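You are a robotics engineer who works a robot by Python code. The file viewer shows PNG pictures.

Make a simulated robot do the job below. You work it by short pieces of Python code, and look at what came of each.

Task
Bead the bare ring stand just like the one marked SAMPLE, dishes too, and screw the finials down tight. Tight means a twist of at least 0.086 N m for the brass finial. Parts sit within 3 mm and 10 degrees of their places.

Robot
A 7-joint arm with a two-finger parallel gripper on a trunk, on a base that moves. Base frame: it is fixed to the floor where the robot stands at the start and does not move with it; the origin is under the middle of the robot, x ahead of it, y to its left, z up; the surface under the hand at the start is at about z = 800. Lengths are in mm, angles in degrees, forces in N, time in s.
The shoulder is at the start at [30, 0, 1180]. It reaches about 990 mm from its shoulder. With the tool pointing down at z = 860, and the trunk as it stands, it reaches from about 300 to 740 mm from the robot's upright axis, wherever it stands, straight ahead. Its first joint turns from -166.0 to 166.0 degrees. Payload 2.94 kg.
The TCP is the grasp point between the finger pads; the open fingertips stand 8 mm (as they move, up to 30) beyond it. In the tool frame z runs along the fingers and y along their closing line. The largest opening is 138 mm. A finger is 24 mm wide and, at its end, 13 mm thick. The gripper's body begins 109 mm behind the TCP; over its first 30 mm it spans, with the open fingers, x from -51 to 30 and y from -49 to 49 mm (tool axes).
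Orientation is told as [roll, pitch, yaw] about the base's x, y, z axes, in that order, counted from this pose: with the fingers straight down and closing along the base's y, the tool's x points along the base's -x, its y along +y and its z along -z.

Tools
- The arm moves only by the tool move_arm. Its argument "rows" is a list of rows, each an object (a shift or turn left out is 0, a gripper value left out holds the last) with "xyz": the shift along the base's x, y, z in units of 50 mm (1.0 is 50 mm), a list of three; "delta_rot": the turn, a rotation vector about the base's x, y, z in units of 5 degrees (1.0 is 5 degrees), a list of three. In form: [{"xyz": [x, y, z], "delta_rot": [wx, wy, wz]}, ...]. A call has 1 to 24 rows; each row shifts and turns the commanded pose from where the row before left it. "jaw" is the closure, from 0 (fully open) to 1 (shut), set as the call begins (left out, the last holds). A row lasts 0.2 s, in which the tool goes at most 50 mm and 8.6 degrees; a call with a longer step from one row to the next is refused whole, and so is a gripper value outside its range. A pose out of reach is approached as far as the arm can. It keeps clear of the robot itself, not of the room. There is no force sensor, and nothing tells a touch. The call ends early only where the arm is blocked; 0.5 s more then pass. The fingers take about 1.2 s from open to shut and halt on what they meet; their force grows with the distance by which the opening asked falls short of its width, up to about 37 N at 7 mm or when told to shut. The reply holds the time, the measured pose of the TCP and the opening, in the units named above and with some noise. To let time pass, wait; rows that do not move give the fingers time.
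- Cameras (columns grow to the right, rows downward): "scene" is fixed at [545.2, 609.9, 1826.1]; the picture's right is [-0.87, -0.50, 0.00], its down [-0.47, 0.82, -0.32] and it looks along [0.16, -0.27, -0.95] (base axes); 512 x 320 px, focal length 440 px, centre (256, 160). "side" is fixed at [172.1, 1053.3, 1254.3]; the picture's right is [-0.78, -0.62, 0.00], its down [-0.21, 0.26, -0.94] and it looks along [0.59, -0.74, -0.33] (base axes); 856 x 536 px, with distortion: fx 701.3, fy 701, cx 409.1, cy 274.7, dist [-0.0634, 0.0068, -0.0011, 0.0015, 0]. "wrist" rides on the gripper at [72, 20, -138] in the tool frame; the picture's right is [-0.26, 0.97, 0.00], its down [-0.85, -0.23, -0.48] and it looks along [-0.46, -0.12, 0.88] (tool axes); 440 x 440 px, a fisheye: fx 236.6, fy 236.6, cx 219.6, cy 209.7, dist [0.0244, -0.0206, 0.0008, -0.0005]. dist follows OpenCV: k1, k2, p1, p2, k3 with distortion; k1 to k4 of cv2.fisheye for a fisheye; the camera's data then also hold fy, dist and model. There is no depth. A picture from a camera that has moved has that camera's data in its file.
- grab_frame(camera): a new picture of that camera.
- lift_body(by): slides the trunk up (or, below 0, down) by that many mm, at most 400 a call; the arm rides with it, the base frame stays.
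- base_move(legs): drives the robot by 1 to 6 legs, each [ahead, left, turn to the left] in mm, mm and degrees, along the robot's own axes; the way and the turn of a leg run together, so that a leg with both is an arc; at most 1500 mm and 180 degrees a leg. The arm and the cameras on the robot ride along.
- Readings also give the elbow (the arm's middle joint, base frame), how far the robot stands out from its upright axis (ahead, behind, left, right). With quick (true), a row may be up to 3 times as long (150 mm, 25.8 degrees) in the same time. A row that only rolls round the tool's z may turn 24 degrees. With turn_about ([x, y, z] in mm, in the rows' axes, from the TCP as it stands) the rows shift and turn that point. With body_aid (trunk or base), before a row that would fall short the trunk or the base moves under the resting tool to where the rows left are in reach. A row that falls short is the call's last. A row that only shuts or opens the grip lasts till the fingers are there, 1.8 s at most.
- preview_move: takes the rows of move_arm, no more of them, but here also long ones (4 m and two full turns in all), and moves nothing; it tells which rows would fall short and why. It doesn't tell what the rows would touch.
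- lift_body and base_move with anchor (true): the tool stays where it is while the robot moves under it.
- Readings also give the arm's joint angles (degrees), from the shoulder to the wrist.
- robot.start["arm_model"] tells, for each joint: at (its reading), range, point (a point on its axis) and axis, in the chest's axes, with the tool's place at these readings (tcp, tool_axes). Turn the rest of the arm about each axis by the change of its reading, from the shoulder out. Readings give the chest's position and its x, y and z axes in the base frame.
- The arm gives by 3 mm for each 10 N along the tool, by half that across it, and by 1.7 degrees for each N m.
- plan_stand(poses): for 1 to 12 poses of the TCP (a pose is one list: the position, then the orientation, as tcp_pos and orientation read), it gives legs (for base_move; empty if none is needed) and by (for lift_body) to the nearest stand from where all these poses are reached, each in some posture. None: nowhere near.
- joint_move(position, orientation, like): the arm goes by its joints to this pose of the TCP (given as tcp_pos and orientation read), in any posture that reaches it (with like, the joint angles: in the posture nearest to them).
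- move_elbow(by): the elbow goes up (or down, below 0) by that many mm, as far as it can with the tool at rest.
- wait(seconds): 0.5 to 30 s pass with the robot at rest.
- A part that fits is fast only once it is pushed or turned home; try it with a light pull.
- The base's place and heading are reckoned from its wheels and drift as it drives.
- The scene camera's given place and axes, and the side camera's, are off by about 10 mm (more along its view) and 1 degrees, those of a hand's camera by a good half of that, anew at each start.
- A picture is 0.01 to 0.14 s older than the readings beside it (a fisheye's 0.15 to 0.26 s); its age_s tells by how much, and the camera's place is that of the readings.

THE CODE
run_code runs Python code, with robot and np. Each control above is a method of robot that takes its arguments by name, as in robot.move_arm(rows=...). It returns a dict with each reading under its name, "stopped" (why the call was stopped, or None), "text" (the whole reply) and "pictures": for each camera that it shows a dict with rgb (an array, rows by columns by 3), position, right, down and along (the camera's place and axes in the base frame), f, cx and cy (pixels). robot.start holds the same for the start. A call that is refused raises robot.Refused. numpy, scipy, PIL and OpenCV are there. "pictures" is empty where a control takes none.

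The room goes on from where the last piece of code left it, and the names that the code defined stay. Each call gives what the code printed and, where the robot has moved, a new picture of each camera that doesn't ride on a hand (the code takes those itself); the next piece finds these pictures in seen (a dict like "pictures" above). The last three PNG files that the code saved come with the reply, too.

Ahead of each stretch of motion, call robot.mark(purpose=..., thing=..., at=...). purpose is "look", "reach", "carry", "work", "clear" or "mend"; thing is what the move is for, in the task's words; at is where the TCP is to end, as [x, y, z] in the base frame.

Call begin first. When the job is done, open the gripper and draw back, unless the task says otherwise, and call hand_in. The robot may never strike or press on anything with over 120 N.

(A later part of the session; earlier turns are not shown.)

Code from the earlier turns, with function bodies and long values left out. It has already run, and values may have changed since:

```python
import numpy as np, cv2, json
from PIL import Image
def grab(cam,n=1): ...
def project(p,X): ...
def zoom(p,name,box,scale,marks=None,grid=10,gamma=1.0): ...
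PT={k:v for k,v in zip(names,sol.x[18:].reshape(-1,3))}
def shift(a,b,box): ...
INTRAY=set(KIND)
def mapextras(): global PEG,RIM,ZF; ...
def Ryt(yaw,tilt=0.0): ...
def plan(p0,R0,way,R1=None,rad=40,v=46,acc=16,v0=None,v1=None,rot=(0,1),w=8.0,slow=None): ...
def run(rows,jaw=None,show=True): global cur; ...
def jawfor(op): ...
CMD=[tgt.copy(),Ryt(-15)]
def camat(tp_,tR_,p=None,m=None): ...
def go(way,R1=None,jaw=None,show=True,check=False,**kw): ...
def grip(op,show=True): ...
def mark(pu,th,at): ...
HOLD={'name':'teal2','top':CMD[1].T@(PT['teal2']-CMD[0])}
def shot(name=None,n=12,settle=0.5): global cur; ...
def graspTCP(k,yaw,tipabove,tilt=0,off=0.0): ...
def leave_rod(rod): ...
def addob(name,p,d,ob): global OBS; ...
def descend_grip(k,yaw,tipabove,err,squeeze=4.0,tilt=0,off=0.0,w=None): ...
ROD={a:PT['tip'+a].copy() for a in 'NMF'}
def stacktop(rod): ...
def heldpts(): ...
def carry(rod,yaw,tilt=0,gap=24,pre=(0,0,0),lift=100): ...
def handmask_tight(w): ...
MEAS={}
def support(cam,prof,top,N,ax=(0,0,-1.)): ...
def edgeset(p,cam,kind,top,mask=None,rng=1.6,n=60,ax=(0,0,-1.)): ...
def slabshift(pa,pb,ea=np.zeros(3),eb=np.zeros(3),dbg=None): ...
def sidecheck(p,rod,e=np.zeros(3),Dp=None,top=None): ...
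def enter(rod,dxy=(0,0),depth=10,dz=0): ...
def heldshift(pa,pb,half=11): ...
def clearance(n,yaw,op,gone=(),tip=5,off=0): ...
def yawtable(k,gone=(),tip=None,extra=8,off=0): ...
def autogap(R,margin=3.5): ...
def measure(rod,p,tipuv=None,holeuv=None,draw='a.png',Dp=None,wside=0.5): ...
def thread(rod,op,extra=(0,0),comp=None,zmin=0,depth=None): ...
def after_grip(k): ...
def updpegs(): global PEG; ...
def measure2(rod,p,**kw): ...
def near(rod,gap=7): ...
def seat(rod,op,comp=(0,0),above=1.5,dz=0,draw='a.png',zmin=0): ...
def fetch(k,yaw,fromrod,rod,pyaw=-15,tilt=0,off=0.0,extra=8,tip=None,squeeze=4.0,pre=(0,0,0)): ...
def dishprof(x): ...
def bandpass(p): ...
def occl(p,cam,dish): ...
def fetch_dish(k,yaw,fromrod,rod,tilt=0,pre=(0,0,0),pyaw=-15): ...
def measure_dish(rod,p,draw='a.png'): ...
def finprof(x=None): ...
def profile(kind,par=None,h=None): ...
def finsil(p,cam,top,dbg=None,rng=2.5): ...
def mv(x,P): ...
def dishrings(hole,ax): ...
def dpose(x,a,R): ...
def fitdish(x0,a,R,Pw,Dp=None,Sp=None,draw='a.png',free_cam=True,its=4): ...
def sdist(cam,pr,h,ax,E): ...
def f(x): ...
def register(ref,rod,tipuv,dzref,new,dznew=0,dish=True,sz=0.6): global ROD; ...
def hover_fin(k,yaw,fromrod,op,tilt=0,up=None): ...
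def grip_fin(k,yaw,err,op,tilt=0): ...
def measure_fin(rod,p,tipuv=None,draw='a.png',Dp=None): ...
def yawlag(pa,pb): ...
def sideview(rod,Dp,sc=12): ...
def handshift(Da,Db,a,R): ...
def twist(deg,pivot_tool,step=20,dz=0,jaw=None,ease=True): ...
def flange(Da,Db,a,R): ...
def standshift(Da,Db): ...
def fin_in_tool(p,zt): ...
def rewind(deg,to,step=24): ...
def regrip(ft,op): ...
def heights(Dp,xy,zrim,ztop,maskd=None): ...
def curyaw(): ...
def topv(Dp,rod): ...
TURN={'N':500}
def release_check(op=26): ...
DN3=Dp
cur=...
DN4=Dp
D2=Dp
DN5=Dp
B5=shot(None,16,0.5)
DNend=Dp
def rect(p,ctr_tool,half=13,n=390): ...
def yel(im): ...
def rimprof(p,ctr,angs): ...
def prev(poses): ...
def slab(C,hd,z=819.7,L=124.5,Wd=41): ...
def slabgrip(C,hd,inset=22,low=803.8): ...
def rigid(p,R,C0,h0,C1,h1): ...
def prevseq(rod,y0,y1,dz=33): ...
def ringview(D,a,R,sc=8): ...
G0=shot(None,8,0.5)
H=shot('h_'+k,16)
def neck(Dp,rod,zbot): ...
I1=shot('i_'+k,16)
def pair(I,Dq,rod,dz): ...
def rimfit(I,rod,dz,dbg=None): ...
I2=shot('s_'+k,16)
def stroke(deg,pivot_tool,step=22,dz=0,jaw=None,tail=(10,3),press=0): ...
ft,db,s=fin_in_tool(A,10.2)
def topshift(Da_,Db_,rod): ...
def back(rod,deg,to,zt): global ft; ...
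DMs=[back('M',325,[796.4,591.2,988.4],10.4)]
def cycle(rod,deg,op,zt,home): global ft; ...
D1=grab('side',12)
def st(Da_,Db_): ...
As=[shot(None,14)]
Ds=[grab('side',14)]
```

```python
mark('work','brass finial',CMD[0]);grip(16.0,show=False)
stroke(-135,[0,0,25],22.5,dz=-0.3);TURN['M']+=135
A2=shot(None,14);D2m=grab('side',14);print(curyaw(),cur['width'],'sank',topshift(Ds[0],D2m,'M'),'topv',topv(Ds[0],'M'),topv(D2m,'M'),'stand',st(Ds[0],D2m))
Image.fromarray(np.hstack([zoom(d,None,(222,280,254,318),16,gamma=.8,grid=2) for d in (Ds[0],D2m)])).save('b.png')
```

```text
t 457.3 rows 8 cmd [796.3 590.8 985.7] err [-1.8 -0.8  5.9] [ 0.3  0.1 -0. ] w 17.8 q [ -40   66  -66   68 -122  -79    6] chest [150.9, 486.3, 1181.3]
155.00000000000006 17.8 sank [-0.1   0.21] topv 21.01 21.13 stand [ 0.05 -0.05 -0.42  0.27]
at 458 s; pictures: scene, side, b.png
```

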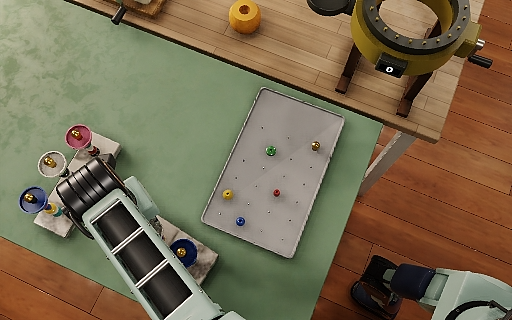

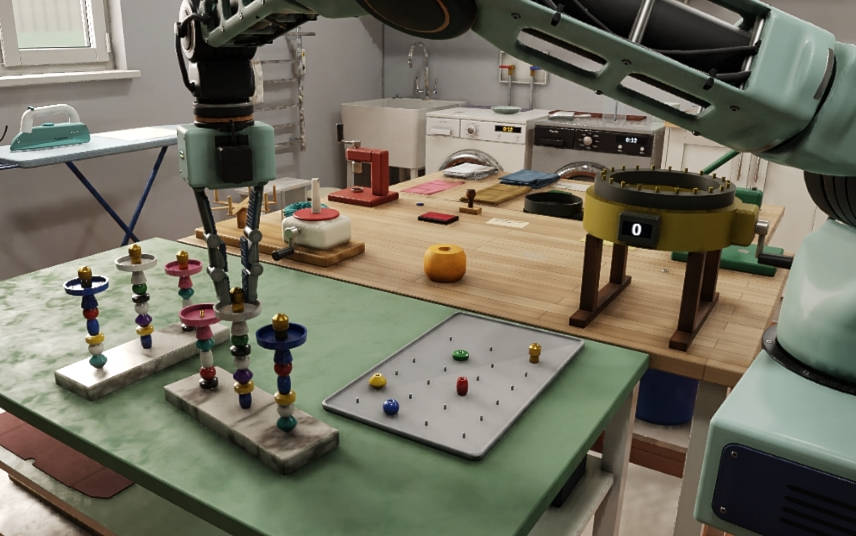

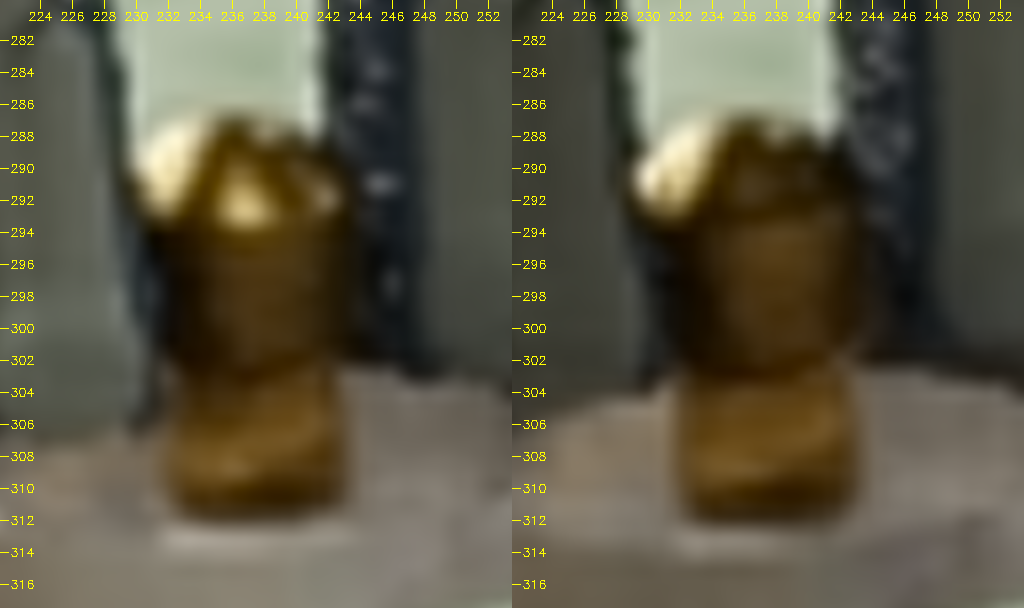

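```python
def edgev(D,u0,u1,v0,v1,ch=2):
    im=(D['rgb'][v0:v1+1,u0:u1+1,ch].astype(float)/255)**2.2;a=im[:2].mean();b=im[-2:].mean();return v0-.5+((im-b)/(a-b)).mean(1).sum()
def edgeg(D,u0,u1,v0,v1,ch=2):
    im=D['rgb'][v0:v1+1,u0:u1+1,ch].astype(float).mean(1);g=np.abs(np.diff(im));i=np.argmax(g);w=g[max(0,i-1):i+2];return v0+.5+(w*np.arange(max(0,i-1),max(0,i-1)+len(w))).sum()/w.sum()
for nme,D in [('158',DMs[0]),('483',DMs[1]),('808',DMs[2]),('1133',DMs[3]),('1465',DMs[4]),('1465g',Ds[0]),('1480',Ds[1]),('1495',Ds[2]),('1645',D2m)]:
    print(nme,'top %.2f %.2f'%(edgev(D,235,236,281,290),edgeg(D,235,236,281,291)),'bottom %.2f'%edgeg(D,235,239,308,314),'dish rim %.2f'%edgeg(D,226,232,316,326))
for nme,D in [('934',DN3),('1246',DN4),('1426',D2),('1563',DN5),('end',DNend)]:
    print(nme,'top %.2f %.2f'%(edgev(D,260,261,298,307),edgeg(D,260,261,298,308)),'bottom %.2f'%edgeg(D,260,264,325,332))
```

```text
158 top 283.97 284.79 bottom 313.27 dish rim 320.55
483 top 284.58 285.44 bottom 313.23 dish rim 320.56
808 top 285.23 285.76 bottom 313.21 dish rim 320.57
1133 top 285.77 286.49 bottom 312.07 dish rim 320.57
1465 top 286.18 286.75 bottom 312.28 dish rim 320.54
1465g top 286.21 286.77 bottom 312.23 dish rim 320.58
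1480 top 286.20 286.78 bottom 312.47 dish rim 320.58
1495 top 286.18 286.81 bottom 312.39 dish rim 320.58
1645 top 286.21 286.79 bottom 312.32 dish rim 320.57
934 top 302.27 302.75 bottom 329.55
1246 top 302.80 302.88 bottom 330.31
1426 top 303.22 303.62 bottom 330.20
1563 top 303.28 303.60 bottom 330.46
end top 303.29 303.61 bottom 330.52
at 458 s; pictures: none, as the robot has not moved
```

```python
def bigrect(p,ctr,half=12.5,n=375,g=.6):
    im=rect(p,ctr,half,n);return (255*(im/255)**g).astype(np.uint8)
def lum(im): 
    y=im.astype(float)@[.3,.59,.11];gy,gx=np.gradient(cv2.GaussianBlur(y,(0,0),3));e=np.hypot(gx,gy);return np.repeat((255*(e/e.max())**.7)[:,:,None],3,2).astype(np.uint8)
L=[bigrect(G0,[-.68,-.14,15.5])]+[bigrect(a,[-.3,0,15.7]) for a in As]
L2=[bigrect(A2,[-.3,0,17.7]),bigrect(H,[-.4,0,15.5]),bigrect(I1,[-.4,0,15.5]),bigrect(I2,[-.4,0,15.5]),bigrect(B5,[-2.2,.2,17])]
Image.fromarray(np.vstack([np.hstack(L),np.hstack([lum(i) for i in L]),np.hstack(L2),np.hstack([lum(i) for i in L2])])).save('a.png')
```

```text
at 458 s; pictures: a.png
```

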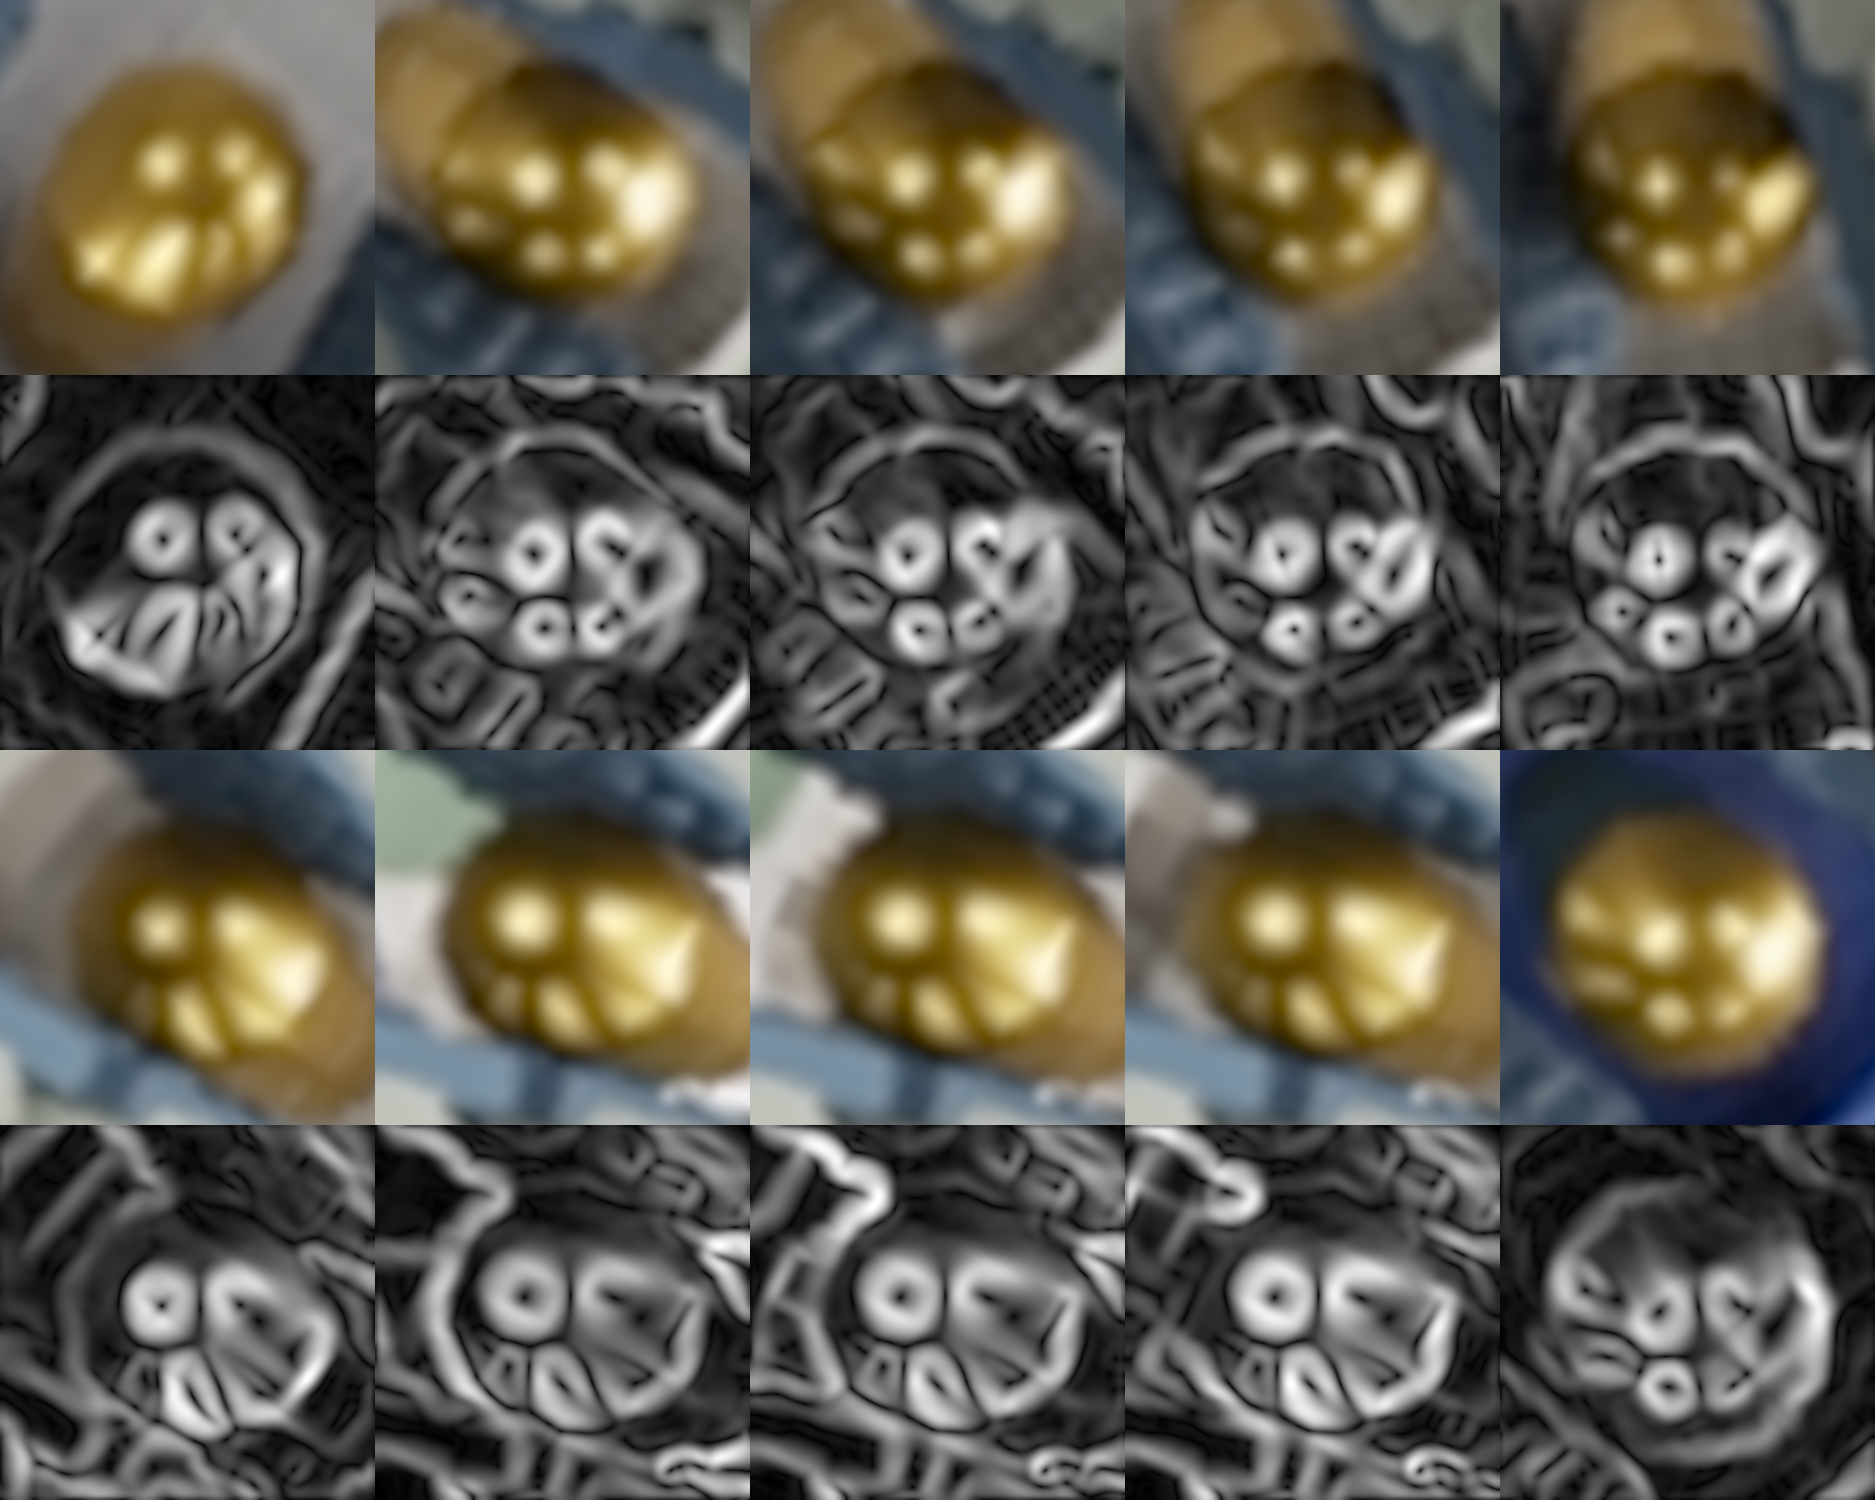

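```python
T=[shot(None,24,0)];TD=[grab('side',12)]
mark('work','brass finial',CMD[0])
stroke(-18,[0,0,25],8,tail=(2,));TURN['M']+=18
T.append(shot(None,24));TD.append(grab('side',12));print(cur['orientation'],curyaw(),cur['width'],'top %.2f'%edgev(TD[-1],235,236,281,290))
def showT(T,z=17.7,ctr=(-.3,0)):
    L=[bigrect(a,[ctr[0],ctr[1],z]) for a in T];Hh=[zoom(a,None,(204,187,235,218),12,gamma=.6,grid=0) for a in T];Hh=[np.pad(h,((0,375-h.shape[0]),(0,375-h.shape[1]),(0,0))) for h in Hh]
    Image.fromarray(np.vstack([np.hstack(L),np.hstack([lum(i) for i in L]),np.hstack(Hh),np.hstack([lum(i) for i in Hh])])).save('a.png')
showT(T)
```

```text
t 458.9 rows 4 cmd [796.3 590.8 985.7] err [-2.1 -0.5  5.4] [0.3 0.2 0.2] w 17.8 q [ -40   67  -67   67 -120  -80   23] chest [150.9, 486.5, 1181.2]
[0.0, 0.0, 136.6] 137.00000000000003 17.8 top 286.24
at 459 s; pictures: scene, side, a.png
```

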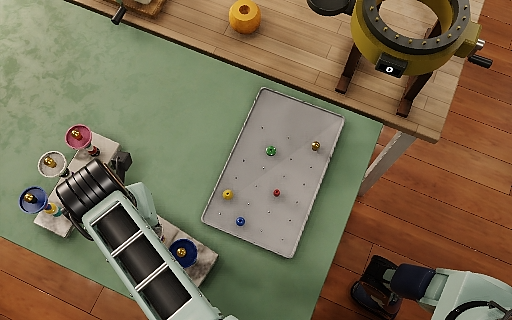

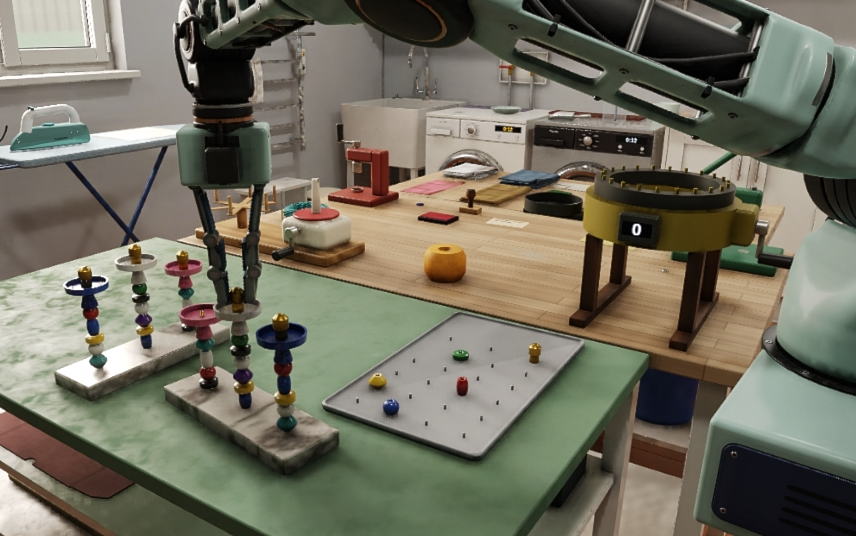

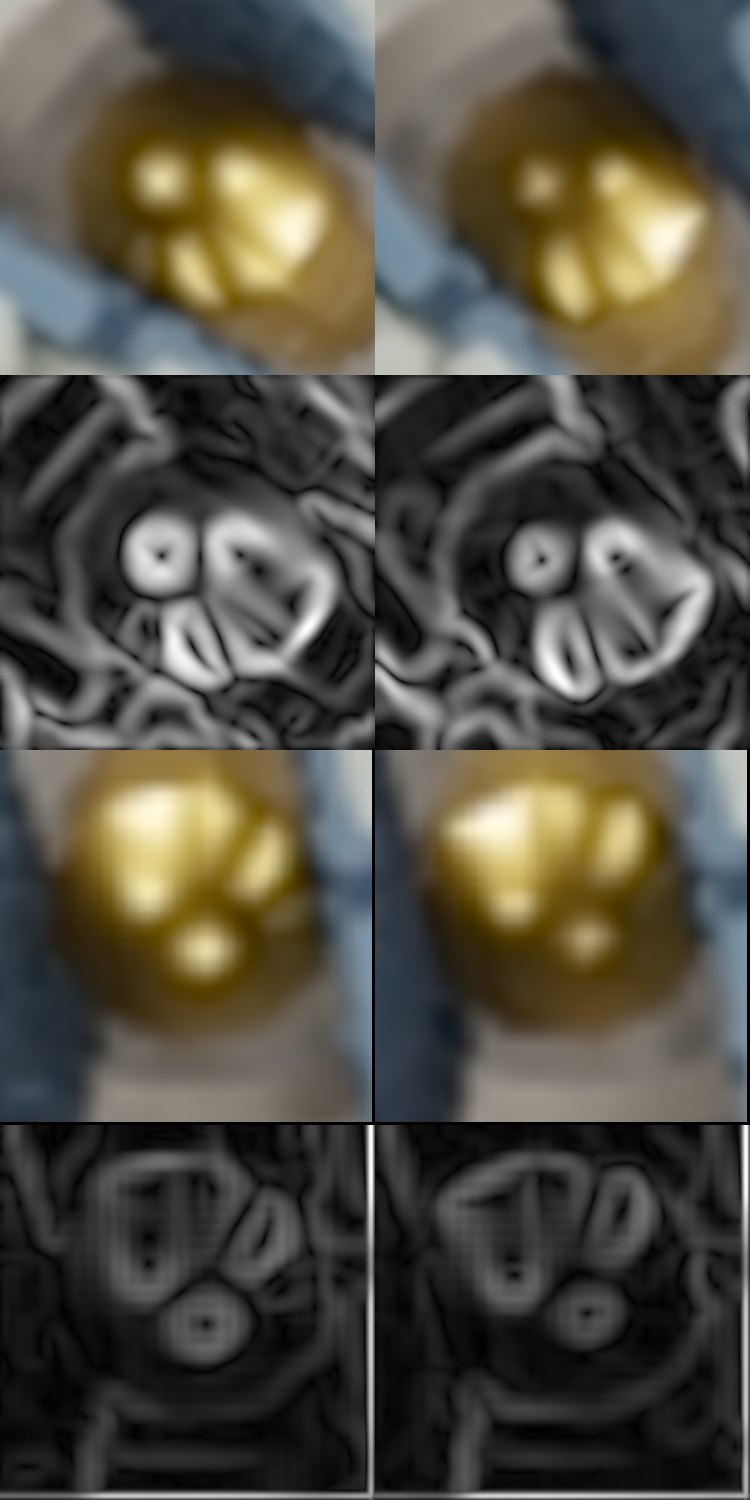

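```python
P0=shot(None,14,0);E0=grab('side',12);a0,R0=CMD[0].copy(),CMD[1].copy()
mark('work','brass finial',CMD[0]-[0,0,5.5])
go([CMD[0]-[0,0,5.5]],v=1.6,acc=1,v0=1,v1=.8)
P1=shot(None,14);E1=grab('side',12)
print('hand moved (left,up)',handshift(E0,E1,a0,R0),'flange',flange(E0,E1,a0,R0)[0].round(2),cur['tcp_pos'],'finial top %.2f'%edgev(E1,235,236,281,290))
Image.fromarray(np.hstack([zoom(d,None,(212,272,264,322),12,gamma=.8,grid=2) for d in (E0,E1)])).save('b.png')
```

```text
t 460.5 rows 4 cmd [796.3 590.8 980.2] err [-1.9 -0.6 10. ] [-0.1 -0.2 -0.4] w 17.8 q [ -41   67  -68   68 -120  -79   24] chest [150.4, 486.4, 1181.3]
hand moved (left,up) [-0.17 -2.3 ] flange -2.49 [794.0, 590.0, 990.2] finial top 286.23
at 461 s; pictures: scene, side, b.png
```

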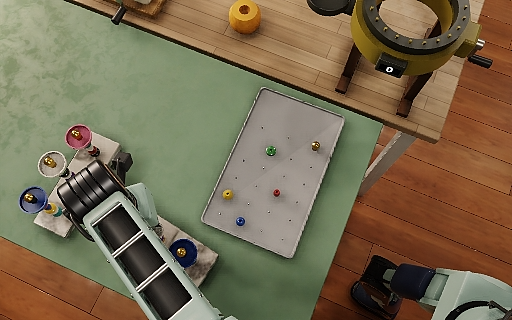

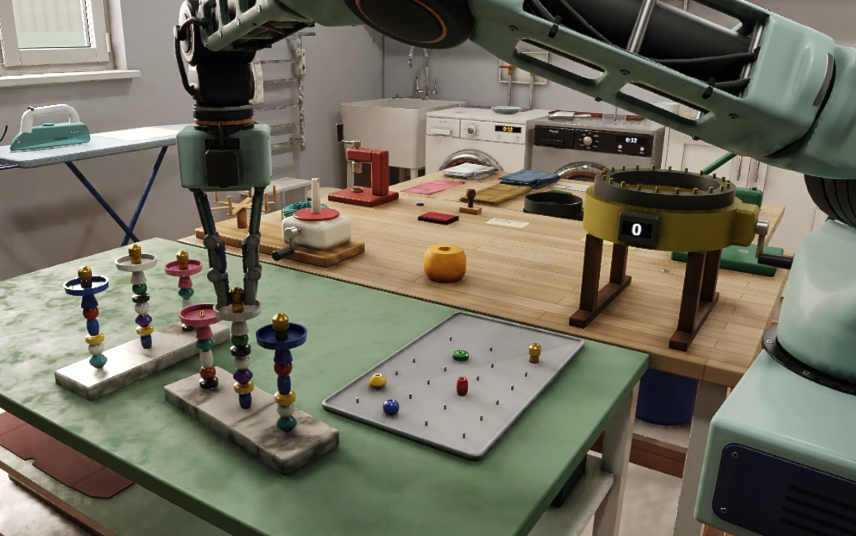

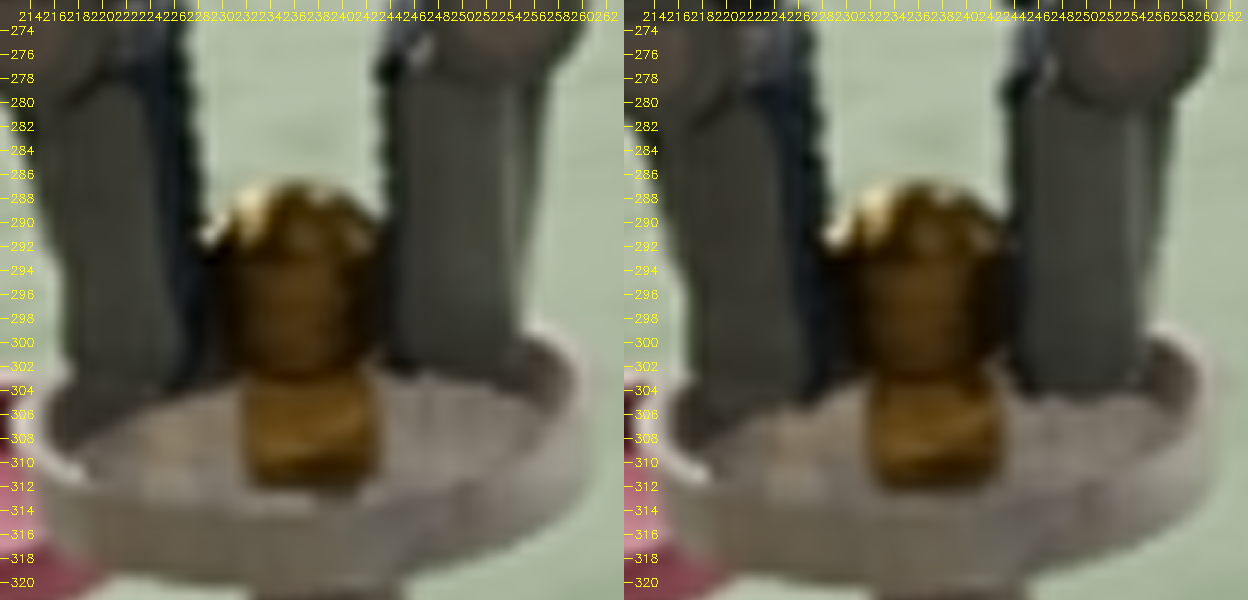

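```python
mark('clear','brass finial',CMD[0]);grip(21.5,show=False)
P2=shot(None,14);E2=grab('side',12);a1=CMD[0]+[0,0,8]
print('hand moved (left,up)',handshift(E1,E2,a1,R0),'flange',flange(E1,E2,a1,R0)[0].round(2),cur['tcp_pos'],cur['orientation'],cur['width'],'yawlag',yawlag(P1,P2).round(2))
Image.fromarray(np.hstack([zoom(d,None,(212,272,264,322),12,gamma=.8,grid=0) for d in (E1,E2)])).save('b.png')
```

```text
Traceback (most recent call last):
  File "code134", line 3, in <module>
    print('hand moved (left,up)',handshift(E1,E2,a1,R0),'flange',flange(E1,E2,a1,R0)[0].round(2),cur['tcp_pos'],cur['orientation'],cur['width'],'yawlag',yawlag(P1,P2).round(2))
                                                                 ~~~~~~^^^^^^^^^^^^^
  File "code74", line 5, in flange
    d=shift(f_(Da),f_(Db),(u[0]-24,u[1]-8,u[0]+24,u[1]+16));v_=c-cd['position'];c=c-v_/np.linalg.norm(v_)*28
  File "code11", line 13, in shift
    cc,M=cv2.findTransformECC(A,B,M,cv2.MOTION_TRANSLATION,(3,100,1e-6),None,3)
         ~~~~~~~~~~~~~~~~~~~~^^^^^^^^^^^^^^^^^^^^^^^^^^^^^^^^^^^^^^^^^^^^^^^^^^
cv2.error: OpenCV(4.12.0) /io/opencv/modules/video/src/ecc.cpp:589: error: (-7:Iterations do not converge) The algorithm stopped before its convergence. The correlation is going to be minimized. Images may be uncorrelated or non-overlapped in function 'findTransformECC'
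at 463 s; pictures: scene, side
```

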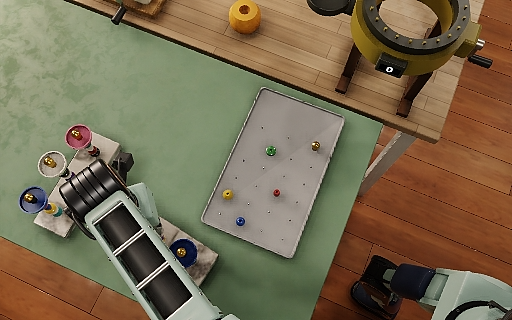

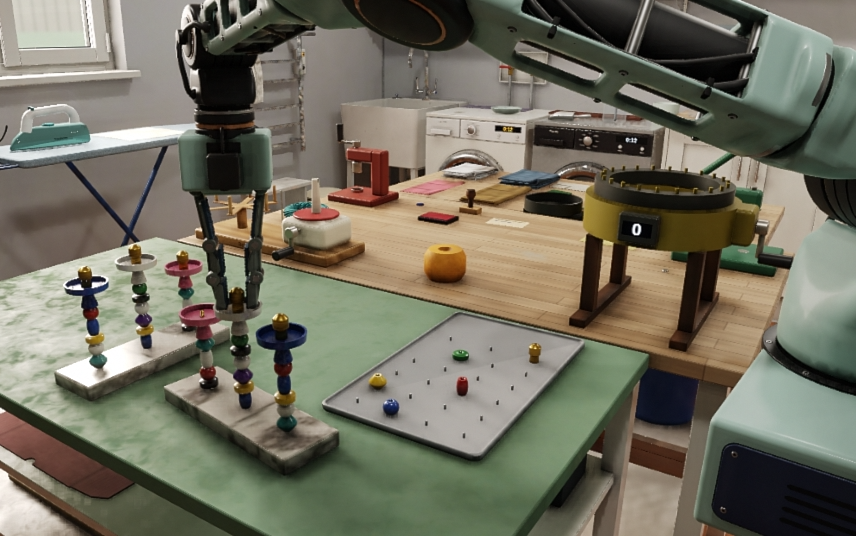

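```python
print('hand moved (left,up)',handshift(E1,E2,a1,R0),cur['tcp_pos'],cur['orientation'],cur['width'],cur['chest position'],'yawlag',yawlag(P1,P2).round(2))
print(shift(E1['rgb'],E2['rgb'],(200,145,255,198)),shift(E0['rgb'],E1['rgb'],(200,145,255,198)),'top %.2f'%edgev(E2,235,236,281,290),st(E0,E2))
Image.fromarray(np.hstack([zoom(d,None,(212,272,264,322),12,gamma=.8,grid=0) for d in (E1,E2)])).save('b.png')
```

```text
hand moved (left,up) [-1.3  -3.92] [794.1, 590.0, 986.4] [-0.4, -0.1, 136.6] 21.3 [150.8, 486.3, 1181.3] yawlag [-0.72 -0.16 -5.02  0.38  0.01  0.04]
[0.93 3.66] [0.28 2.04] top 286.20 [ 0.03 -0.02  0.07 -0.03]
at 463 s; pictures: b.png
```

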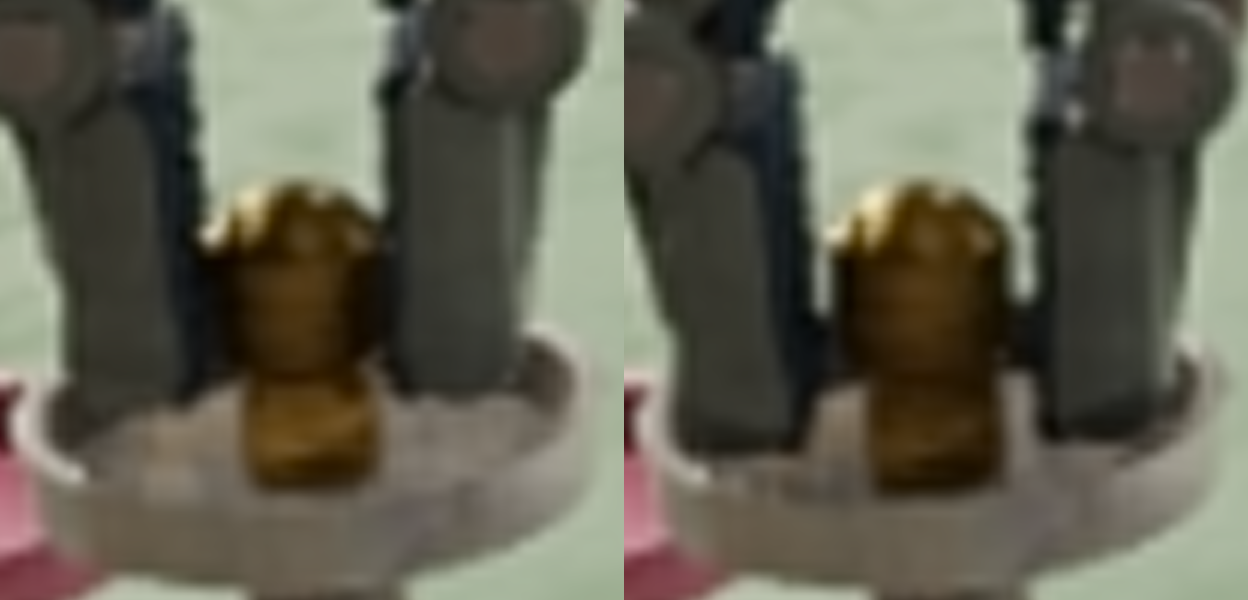

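```python
ft,db,s=fin_in_tool(P2,7.5);print(ft.round(2))
mark('work','brass finial',CMD[0]+[0,0,4])
d=CMD[1]@np.r_[np.clip(ft[:2],-1.5,1.5),0]+[0,0,4.0]
run([{'xyz':list(map(float,d/50))}],None,show=False);CMD[0]=CMD[0]+d;grip(12.5)
T=[shot(None,20)];TD=[grab('side',10)]
for s_ in (18,18):
    stroke(-s_,[0,0,25],9,tail=(2,));TURN['M']+=s_
    T.append(shot(None,20));TD.append(grab('side',10));ss=st(TD[0],TD[-1])
    print(TURN['M'],cur['orientation'],round(curyaw(),1),'w',cur['width'],'stand',ss)
    if abs(ss).max()>.6: break
showT(T,15)
```

```text
[-0.72 -0.08  7.5 ]
t 463.9 rows 1 cmd [795.9 591.4 984.2] err [-1.5 -0.8  4.6] [ 0.3 -0.1 -0.4] w 17.7 q [ -41   67  -67   68 -120  -79   23] chest [151.1, 486.4, 1181.3]
t 465.5 rows 4 cmd [795.9 591.4 984.2] err [-1.1 -0.8  4.6] [ 0.3 -0.2 -0. ] w 17.7 q [ -41   68  -69   68 -118  -80   40] chest [151.0, 486.4, 1181.3]
1681 [-0.3, -0.2, 118.9] 119.0 w 17.7 stand [-0.08 -0.01 -0.08  0.08]
t 467.2 rows 4 cmd [795.9 591.4 984.2] err [-1.1  0.7  4.9] [ 0.1 -0.2 -0.1] w 17.7 q [ -42   69  -71   68 -116  -81   58] chest [150.9, 486.5, 1181.3]
1699 [-0.2, -0.1, 100.9] 101.0 w 17.7 stand [-0.09 -0.05 -0.22  0.05]
at 468 s; pictures: scene, side, a.png
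```

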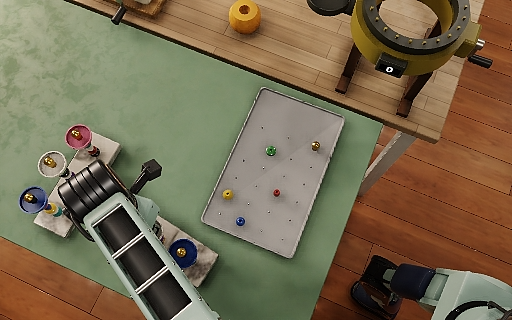

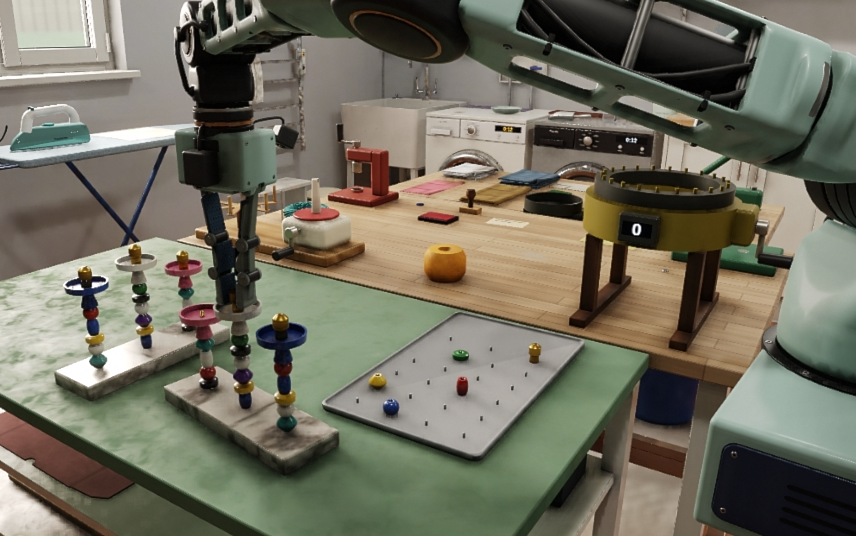

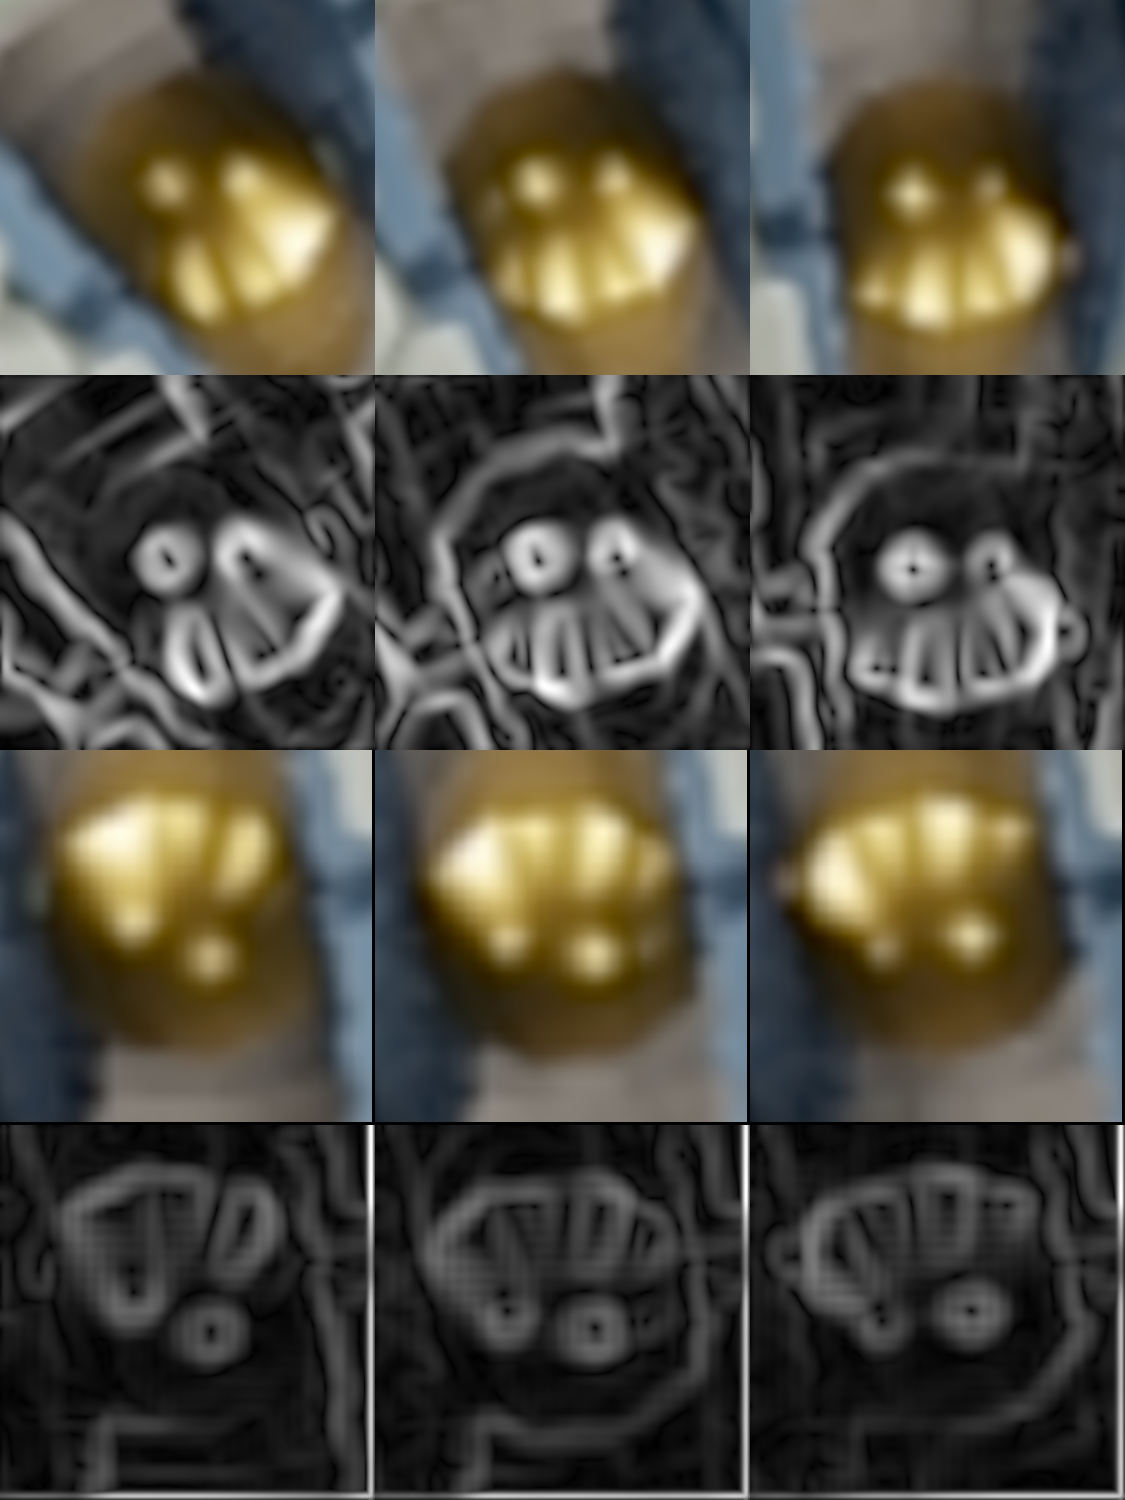

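```python
mark('clear','brass finial',CMD[0]+[0,0,40]);grip(26,show=False)
k='fin3';yaw=218
g,R=graspTCP(k,yaw,11.5,0,0);hv=np.r_[g[:2],ZF+78]
way=[np.r_[CMD[0][:2],1042],hv+[0,0,45],hv]
kw=dict(rad=[(26,60),(80,42)],rot=(38,-25),slow=[(0,12,12)])
for p,R_ in plan(CMD[0],CMD[1],way,R,**kw)[:9]: print(p.round(0))
mark('reach','brass finial',g)
go(way,R,jaw=jawfor(32),check=True,**kw)
P=shot('p_'+k,14);print(cur['tcp_pos'],cur['width'])
dz=cur['tcp_pos'][2]-CMD[0][2]-.5;cam=camat(CMD[0]+[0,0,dz],CMD[1]);dbg=[];w,s=finsil(P,cam,PT[k]+[.5,.8,0],dbg,3.5)
err=np.r_[(PT[k]-w)[:2],dz];print('err by finial',err.round(2),'grow %.2f'%s[1],s[2].round(2))
c=project(cam,w)[0].round().astype(int);zoom(P,'g.png',(c[0]-22,c[1]-26,c[0]+22,c[1]+16),12,gamma=.8,marks=dbg[0],grid=0)
```

```text
[796. 591. 994.]
[ 796.  591. 1012.]
[ 789.  578. 1032.]
[ 775.  552. 1029.]
[ 761.  526. 1022.]
[ 747.  501. 1014.]
[ 734.  476. 1006.]
[720. 451. 998.]
[707. 425. 990.]
t 472.6 rows 19 cmd [595.3 218.4 881. ] err [-1.7 -2.   4.5] [-0.1  0.1 -0.3] w 31.4 q [  -3   54  -49  104 -126  -49 -111] chest [150.8, 486.0, 1179.7]
[594.1, 216.7, 885.2] 31.4
err by finial [-1.05 -1.82  3.73] grow 0.24 [0.09 0.1 ]
at 473 s; pictures: scene, side, g.png
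```

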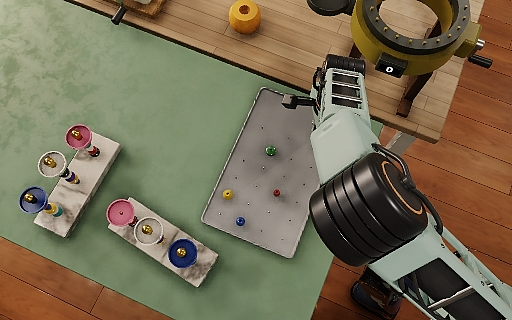

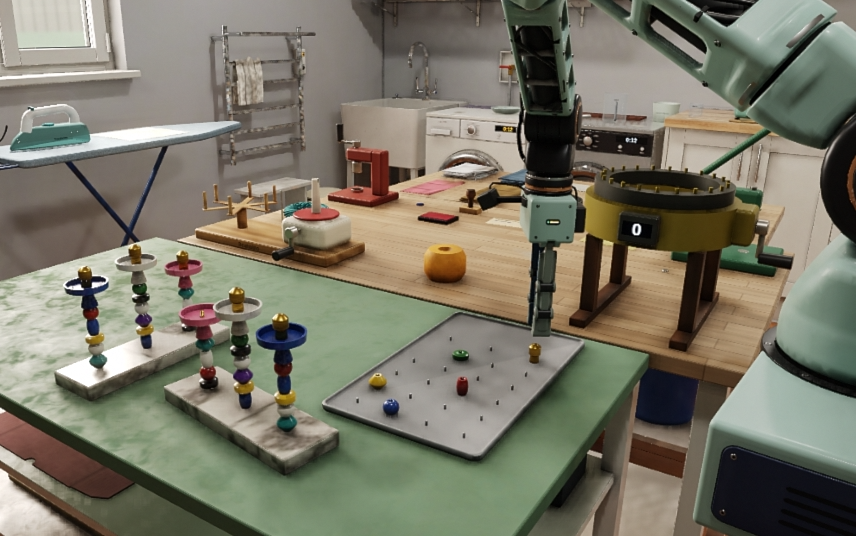

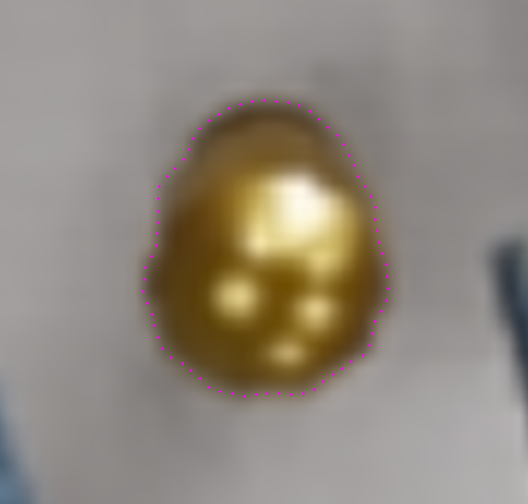

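```python
err[2]=3.2;g,R=graspTCP(k,yaw,11.5,0,0);g=g-err
mark('reach','brass finial',g);go([np.r_[g[:2],CMD[0][2]-14],g],jaw=jawfor(27),rad=10,v=14,acc=7)
G0=shot(None,8,0.5);zt=cur['tcp_pos'][2]-PT[k][2];ft,db,s=fin_in_tool(G0,zt);print(cur['tcp_pos'],cur['width'],'fin in tool',ft.round(2))
if np.abs(ft[:2]).max()<1.6:
    grip(13.0)
    G=shot('g_'+k,14,0.5);INTRAY.discard(k);zt=(zt+cur['tcp_pos'][2]-PT[k][2])/2
    top,db,s=fin_in_tool(G,zt);print('top in tool',top.round(2),cur['width'],cur['tcp_pos']);top[1]=0.05
    HOLD.update(name=k,top=top,uv=None,R=CMD[1].copy(),G=G,w=cur['width'],ax=CMD[1].T@np.array([0,0,-1.]))
    zoom(G,'a.png',(197,182,243,228),9,gamma=.8,marks=db)
```

```text
t 474.1 rows 4 cmd [596.3 220.2 839.6] err [-1.5 -1.6  4.9] [-0.1  0.1 -0.3] w 26.2 q [  -1   58  -45  103 -123  -45 -112] chest [151.0, 486.0, 1179.7]
[594.4, 218.8, 844.5] 26.2 fin in tool [-0.65 -0.02 12.73]
t 475.4 rows 1 cmd [596.3 220.2 839.6] err [-1.9 -1.4  5. ] [-0.1  0.  -0.4] w 18.1 q [  -1   58  -45  103 -123  -45 -112] chest [150.9, 486.1, 1179.7]
top in tool [-0.68 -0.2  12.78] 18.1 [594.4, 218.8, 844.6]
at 476 s; pictures: scene, side, a.png
```

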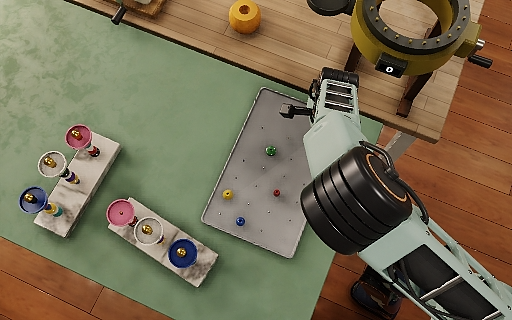

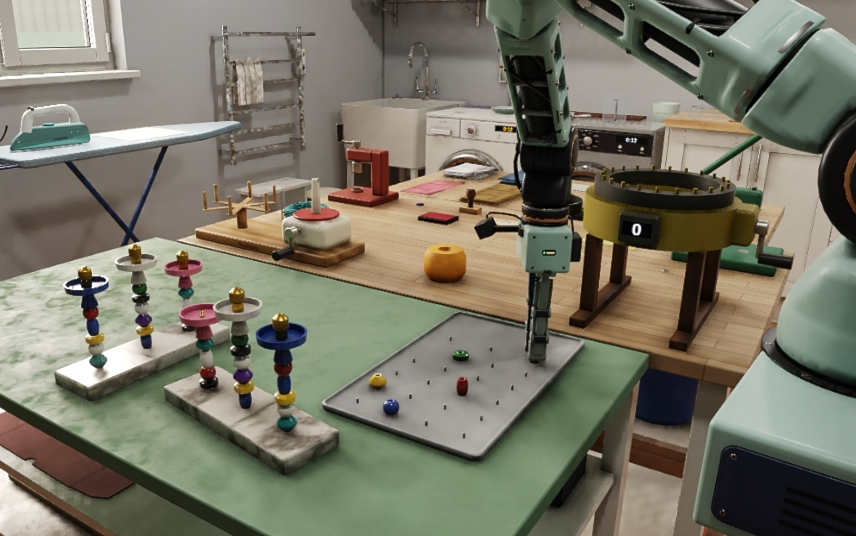

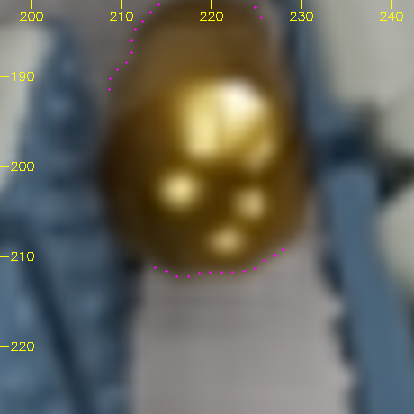

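```python
R=Ryt(335);gap=autogap(R,4.5);top,bot=heldpts();print('gap',gap)
hv=ROD['F']+[0,0,gap]-R@bot-np.array([-1.3,-1.0,4.0])
way=[CMD[0]+[0,0,105],np.array([842,500,hv[2]+14]),hv]
kw=dict(rad=[(60,70),(70,50)],rot=(40,-20),slow=[(0,8,8),(-25,0,12)])
for p,R_ in plan(CMD[0],CMD[1],way,R,**kw): print(p.round(0),round(np.hypot(*(p[:2]-ROD['M'][:2]))),end=' | ')
mark('carry','brass finial',ROD['F']+[0,0,36])
go(way,R,check=True,**kw)
H=shot('h_'+k,16);print(cur['tcp_pos'],cur['width']);
zoff=cur['tcp_pos'][2]-CMD[0][2]
Hs=dict(H);Hs['cmd']=(H['cmd'][0]+[0,0,zoff],H['cmd'][1])
off=measure_fin('F',Hs)
```

```text
gap 29
[596. 220. 847.] 419 | [596. 220. 863.] 419 | [597. 221. 894.] 419 | [604. 229. 925.] 408 | [620. 248. 946.] 384 | [641. 271. 956.] 353 | [663. 296. 962.] 322 | [685. 321. 967.] 290 | [707. 346. 973.] 259 | [728. 370. 979.] 229 | [750. 395. 984.] 199 | [772. 420. 990.] 171 | [793. 445. 995.] 145 | [ 815.  470. 1000.] 121 | [ 834.  497. 1003.] 100 | [ 851.  526. 1003.] 85 | [862. 553. 999.] 77 | [868. 567. 997.] 76 | [872. 578. 995.] 78 | [875. 587. 994.] 80 | t 480.4 rows 20 cmd [875.4 586.6 993.9] err [-1.3 -0.2  4.6] [ 0.1 -0.  -0.5] w 18.1 q [ -16   70  -33   29 -149  -85 -154] chest [151.3, 485.9, 1177.6]
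[874.0, 586.2, 998.3] 18.1
finial in tool [-0.64 -0.21 12.78] tip [217.59 175.49] pred [217.59 175.49] along -0.38 lateral -1.34 | side wants 0.90 (wrist -1.29) dz 0.29 move [-1.15 -0.78] v [ 0.77 -0.64] left [0.56 0.83 0.  ]
at 481 s; pictures: scene, side, a.png
```

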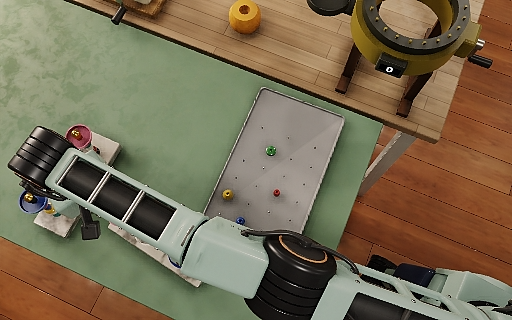

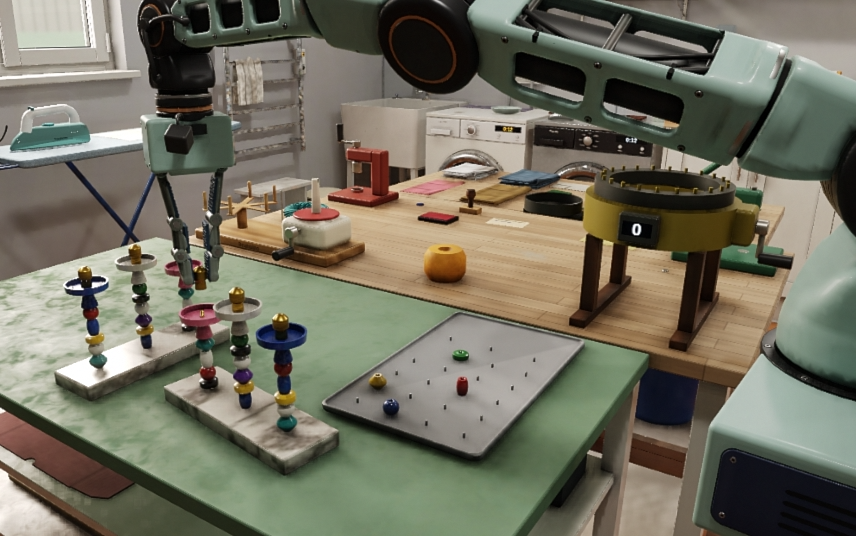

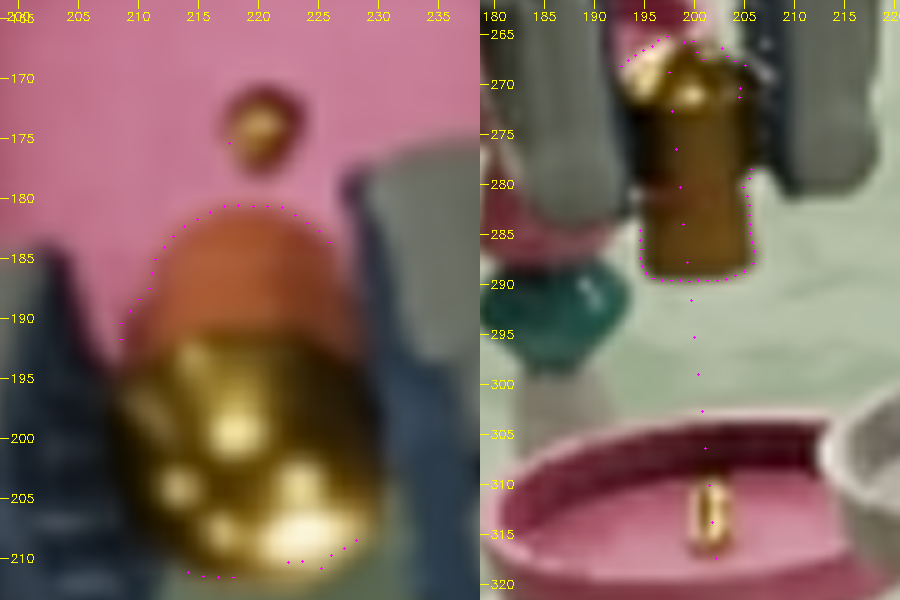

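```python
off=measure_fin('F',Hs,tipuv=np.array([220.3,176.1]),draw=None)
top,bot=heldpts();zoff=zoff+MEAS['dz']*.5
tgt=np.r_[CMD[0][:2]+off,ROD['F'][2]+3.5-(CMD[1]@bot)[2]-zoff];print(tgt)
mark('carry','brass finial',tgt-[0,0,9])
go([np.r_[tgt[:2],CMD[0][2]-12],tgt],rad=8,v=10,acc=5,v1=2)
I1=shot('i_'+k,16);Dq=grab('side',10);print(cur['tcp_pos']);z1=cur['tcp_pos'][2]-CMD[0][2]
a=rimfit(H,'F',zoff);b=rimfit(I1,'F',z1);print('hover: dish-axis',a.round(2),'tip-axis',off.round(2),' now',b.round(2),' => tip-axis now',((b-a)+off).round(2))
Image.fromarray(pair(I1,Dq,'F',z1)).save('a.png')
```

```text
finial in tool [-0.64 -0.21 12.78] tip [220.3 176.1] pred [217.59 175.49] along 0.22 lateral 1.15 | side wants 0.89 (wrist 1.12) dz 0.29 move [0.91 0.74] v [ 0.77 -0.64] left [0.56 0.83 0.  ]
[876.26736184 587.38649746 967.93759166]
t 482.1 rows 4 cmd [876.3 587.4 967.9] err [-2.  -0.3  5. ] [-0.1 -0.2 -0. ] w 18.1 q [ -17   72  -33   31 -148  -82 -155] chest [151.2, 485.9, 1177.6]
[874.4, 586.8, 972.7]
hover: dish-axis [ 1.77 -0.15] tip-axis [0.91 0.74]  now [ 1.04 -1.46]  => tip-axis now [ 0.17 -0.56]
at 483 s; pictures: scene, side, a.png
```

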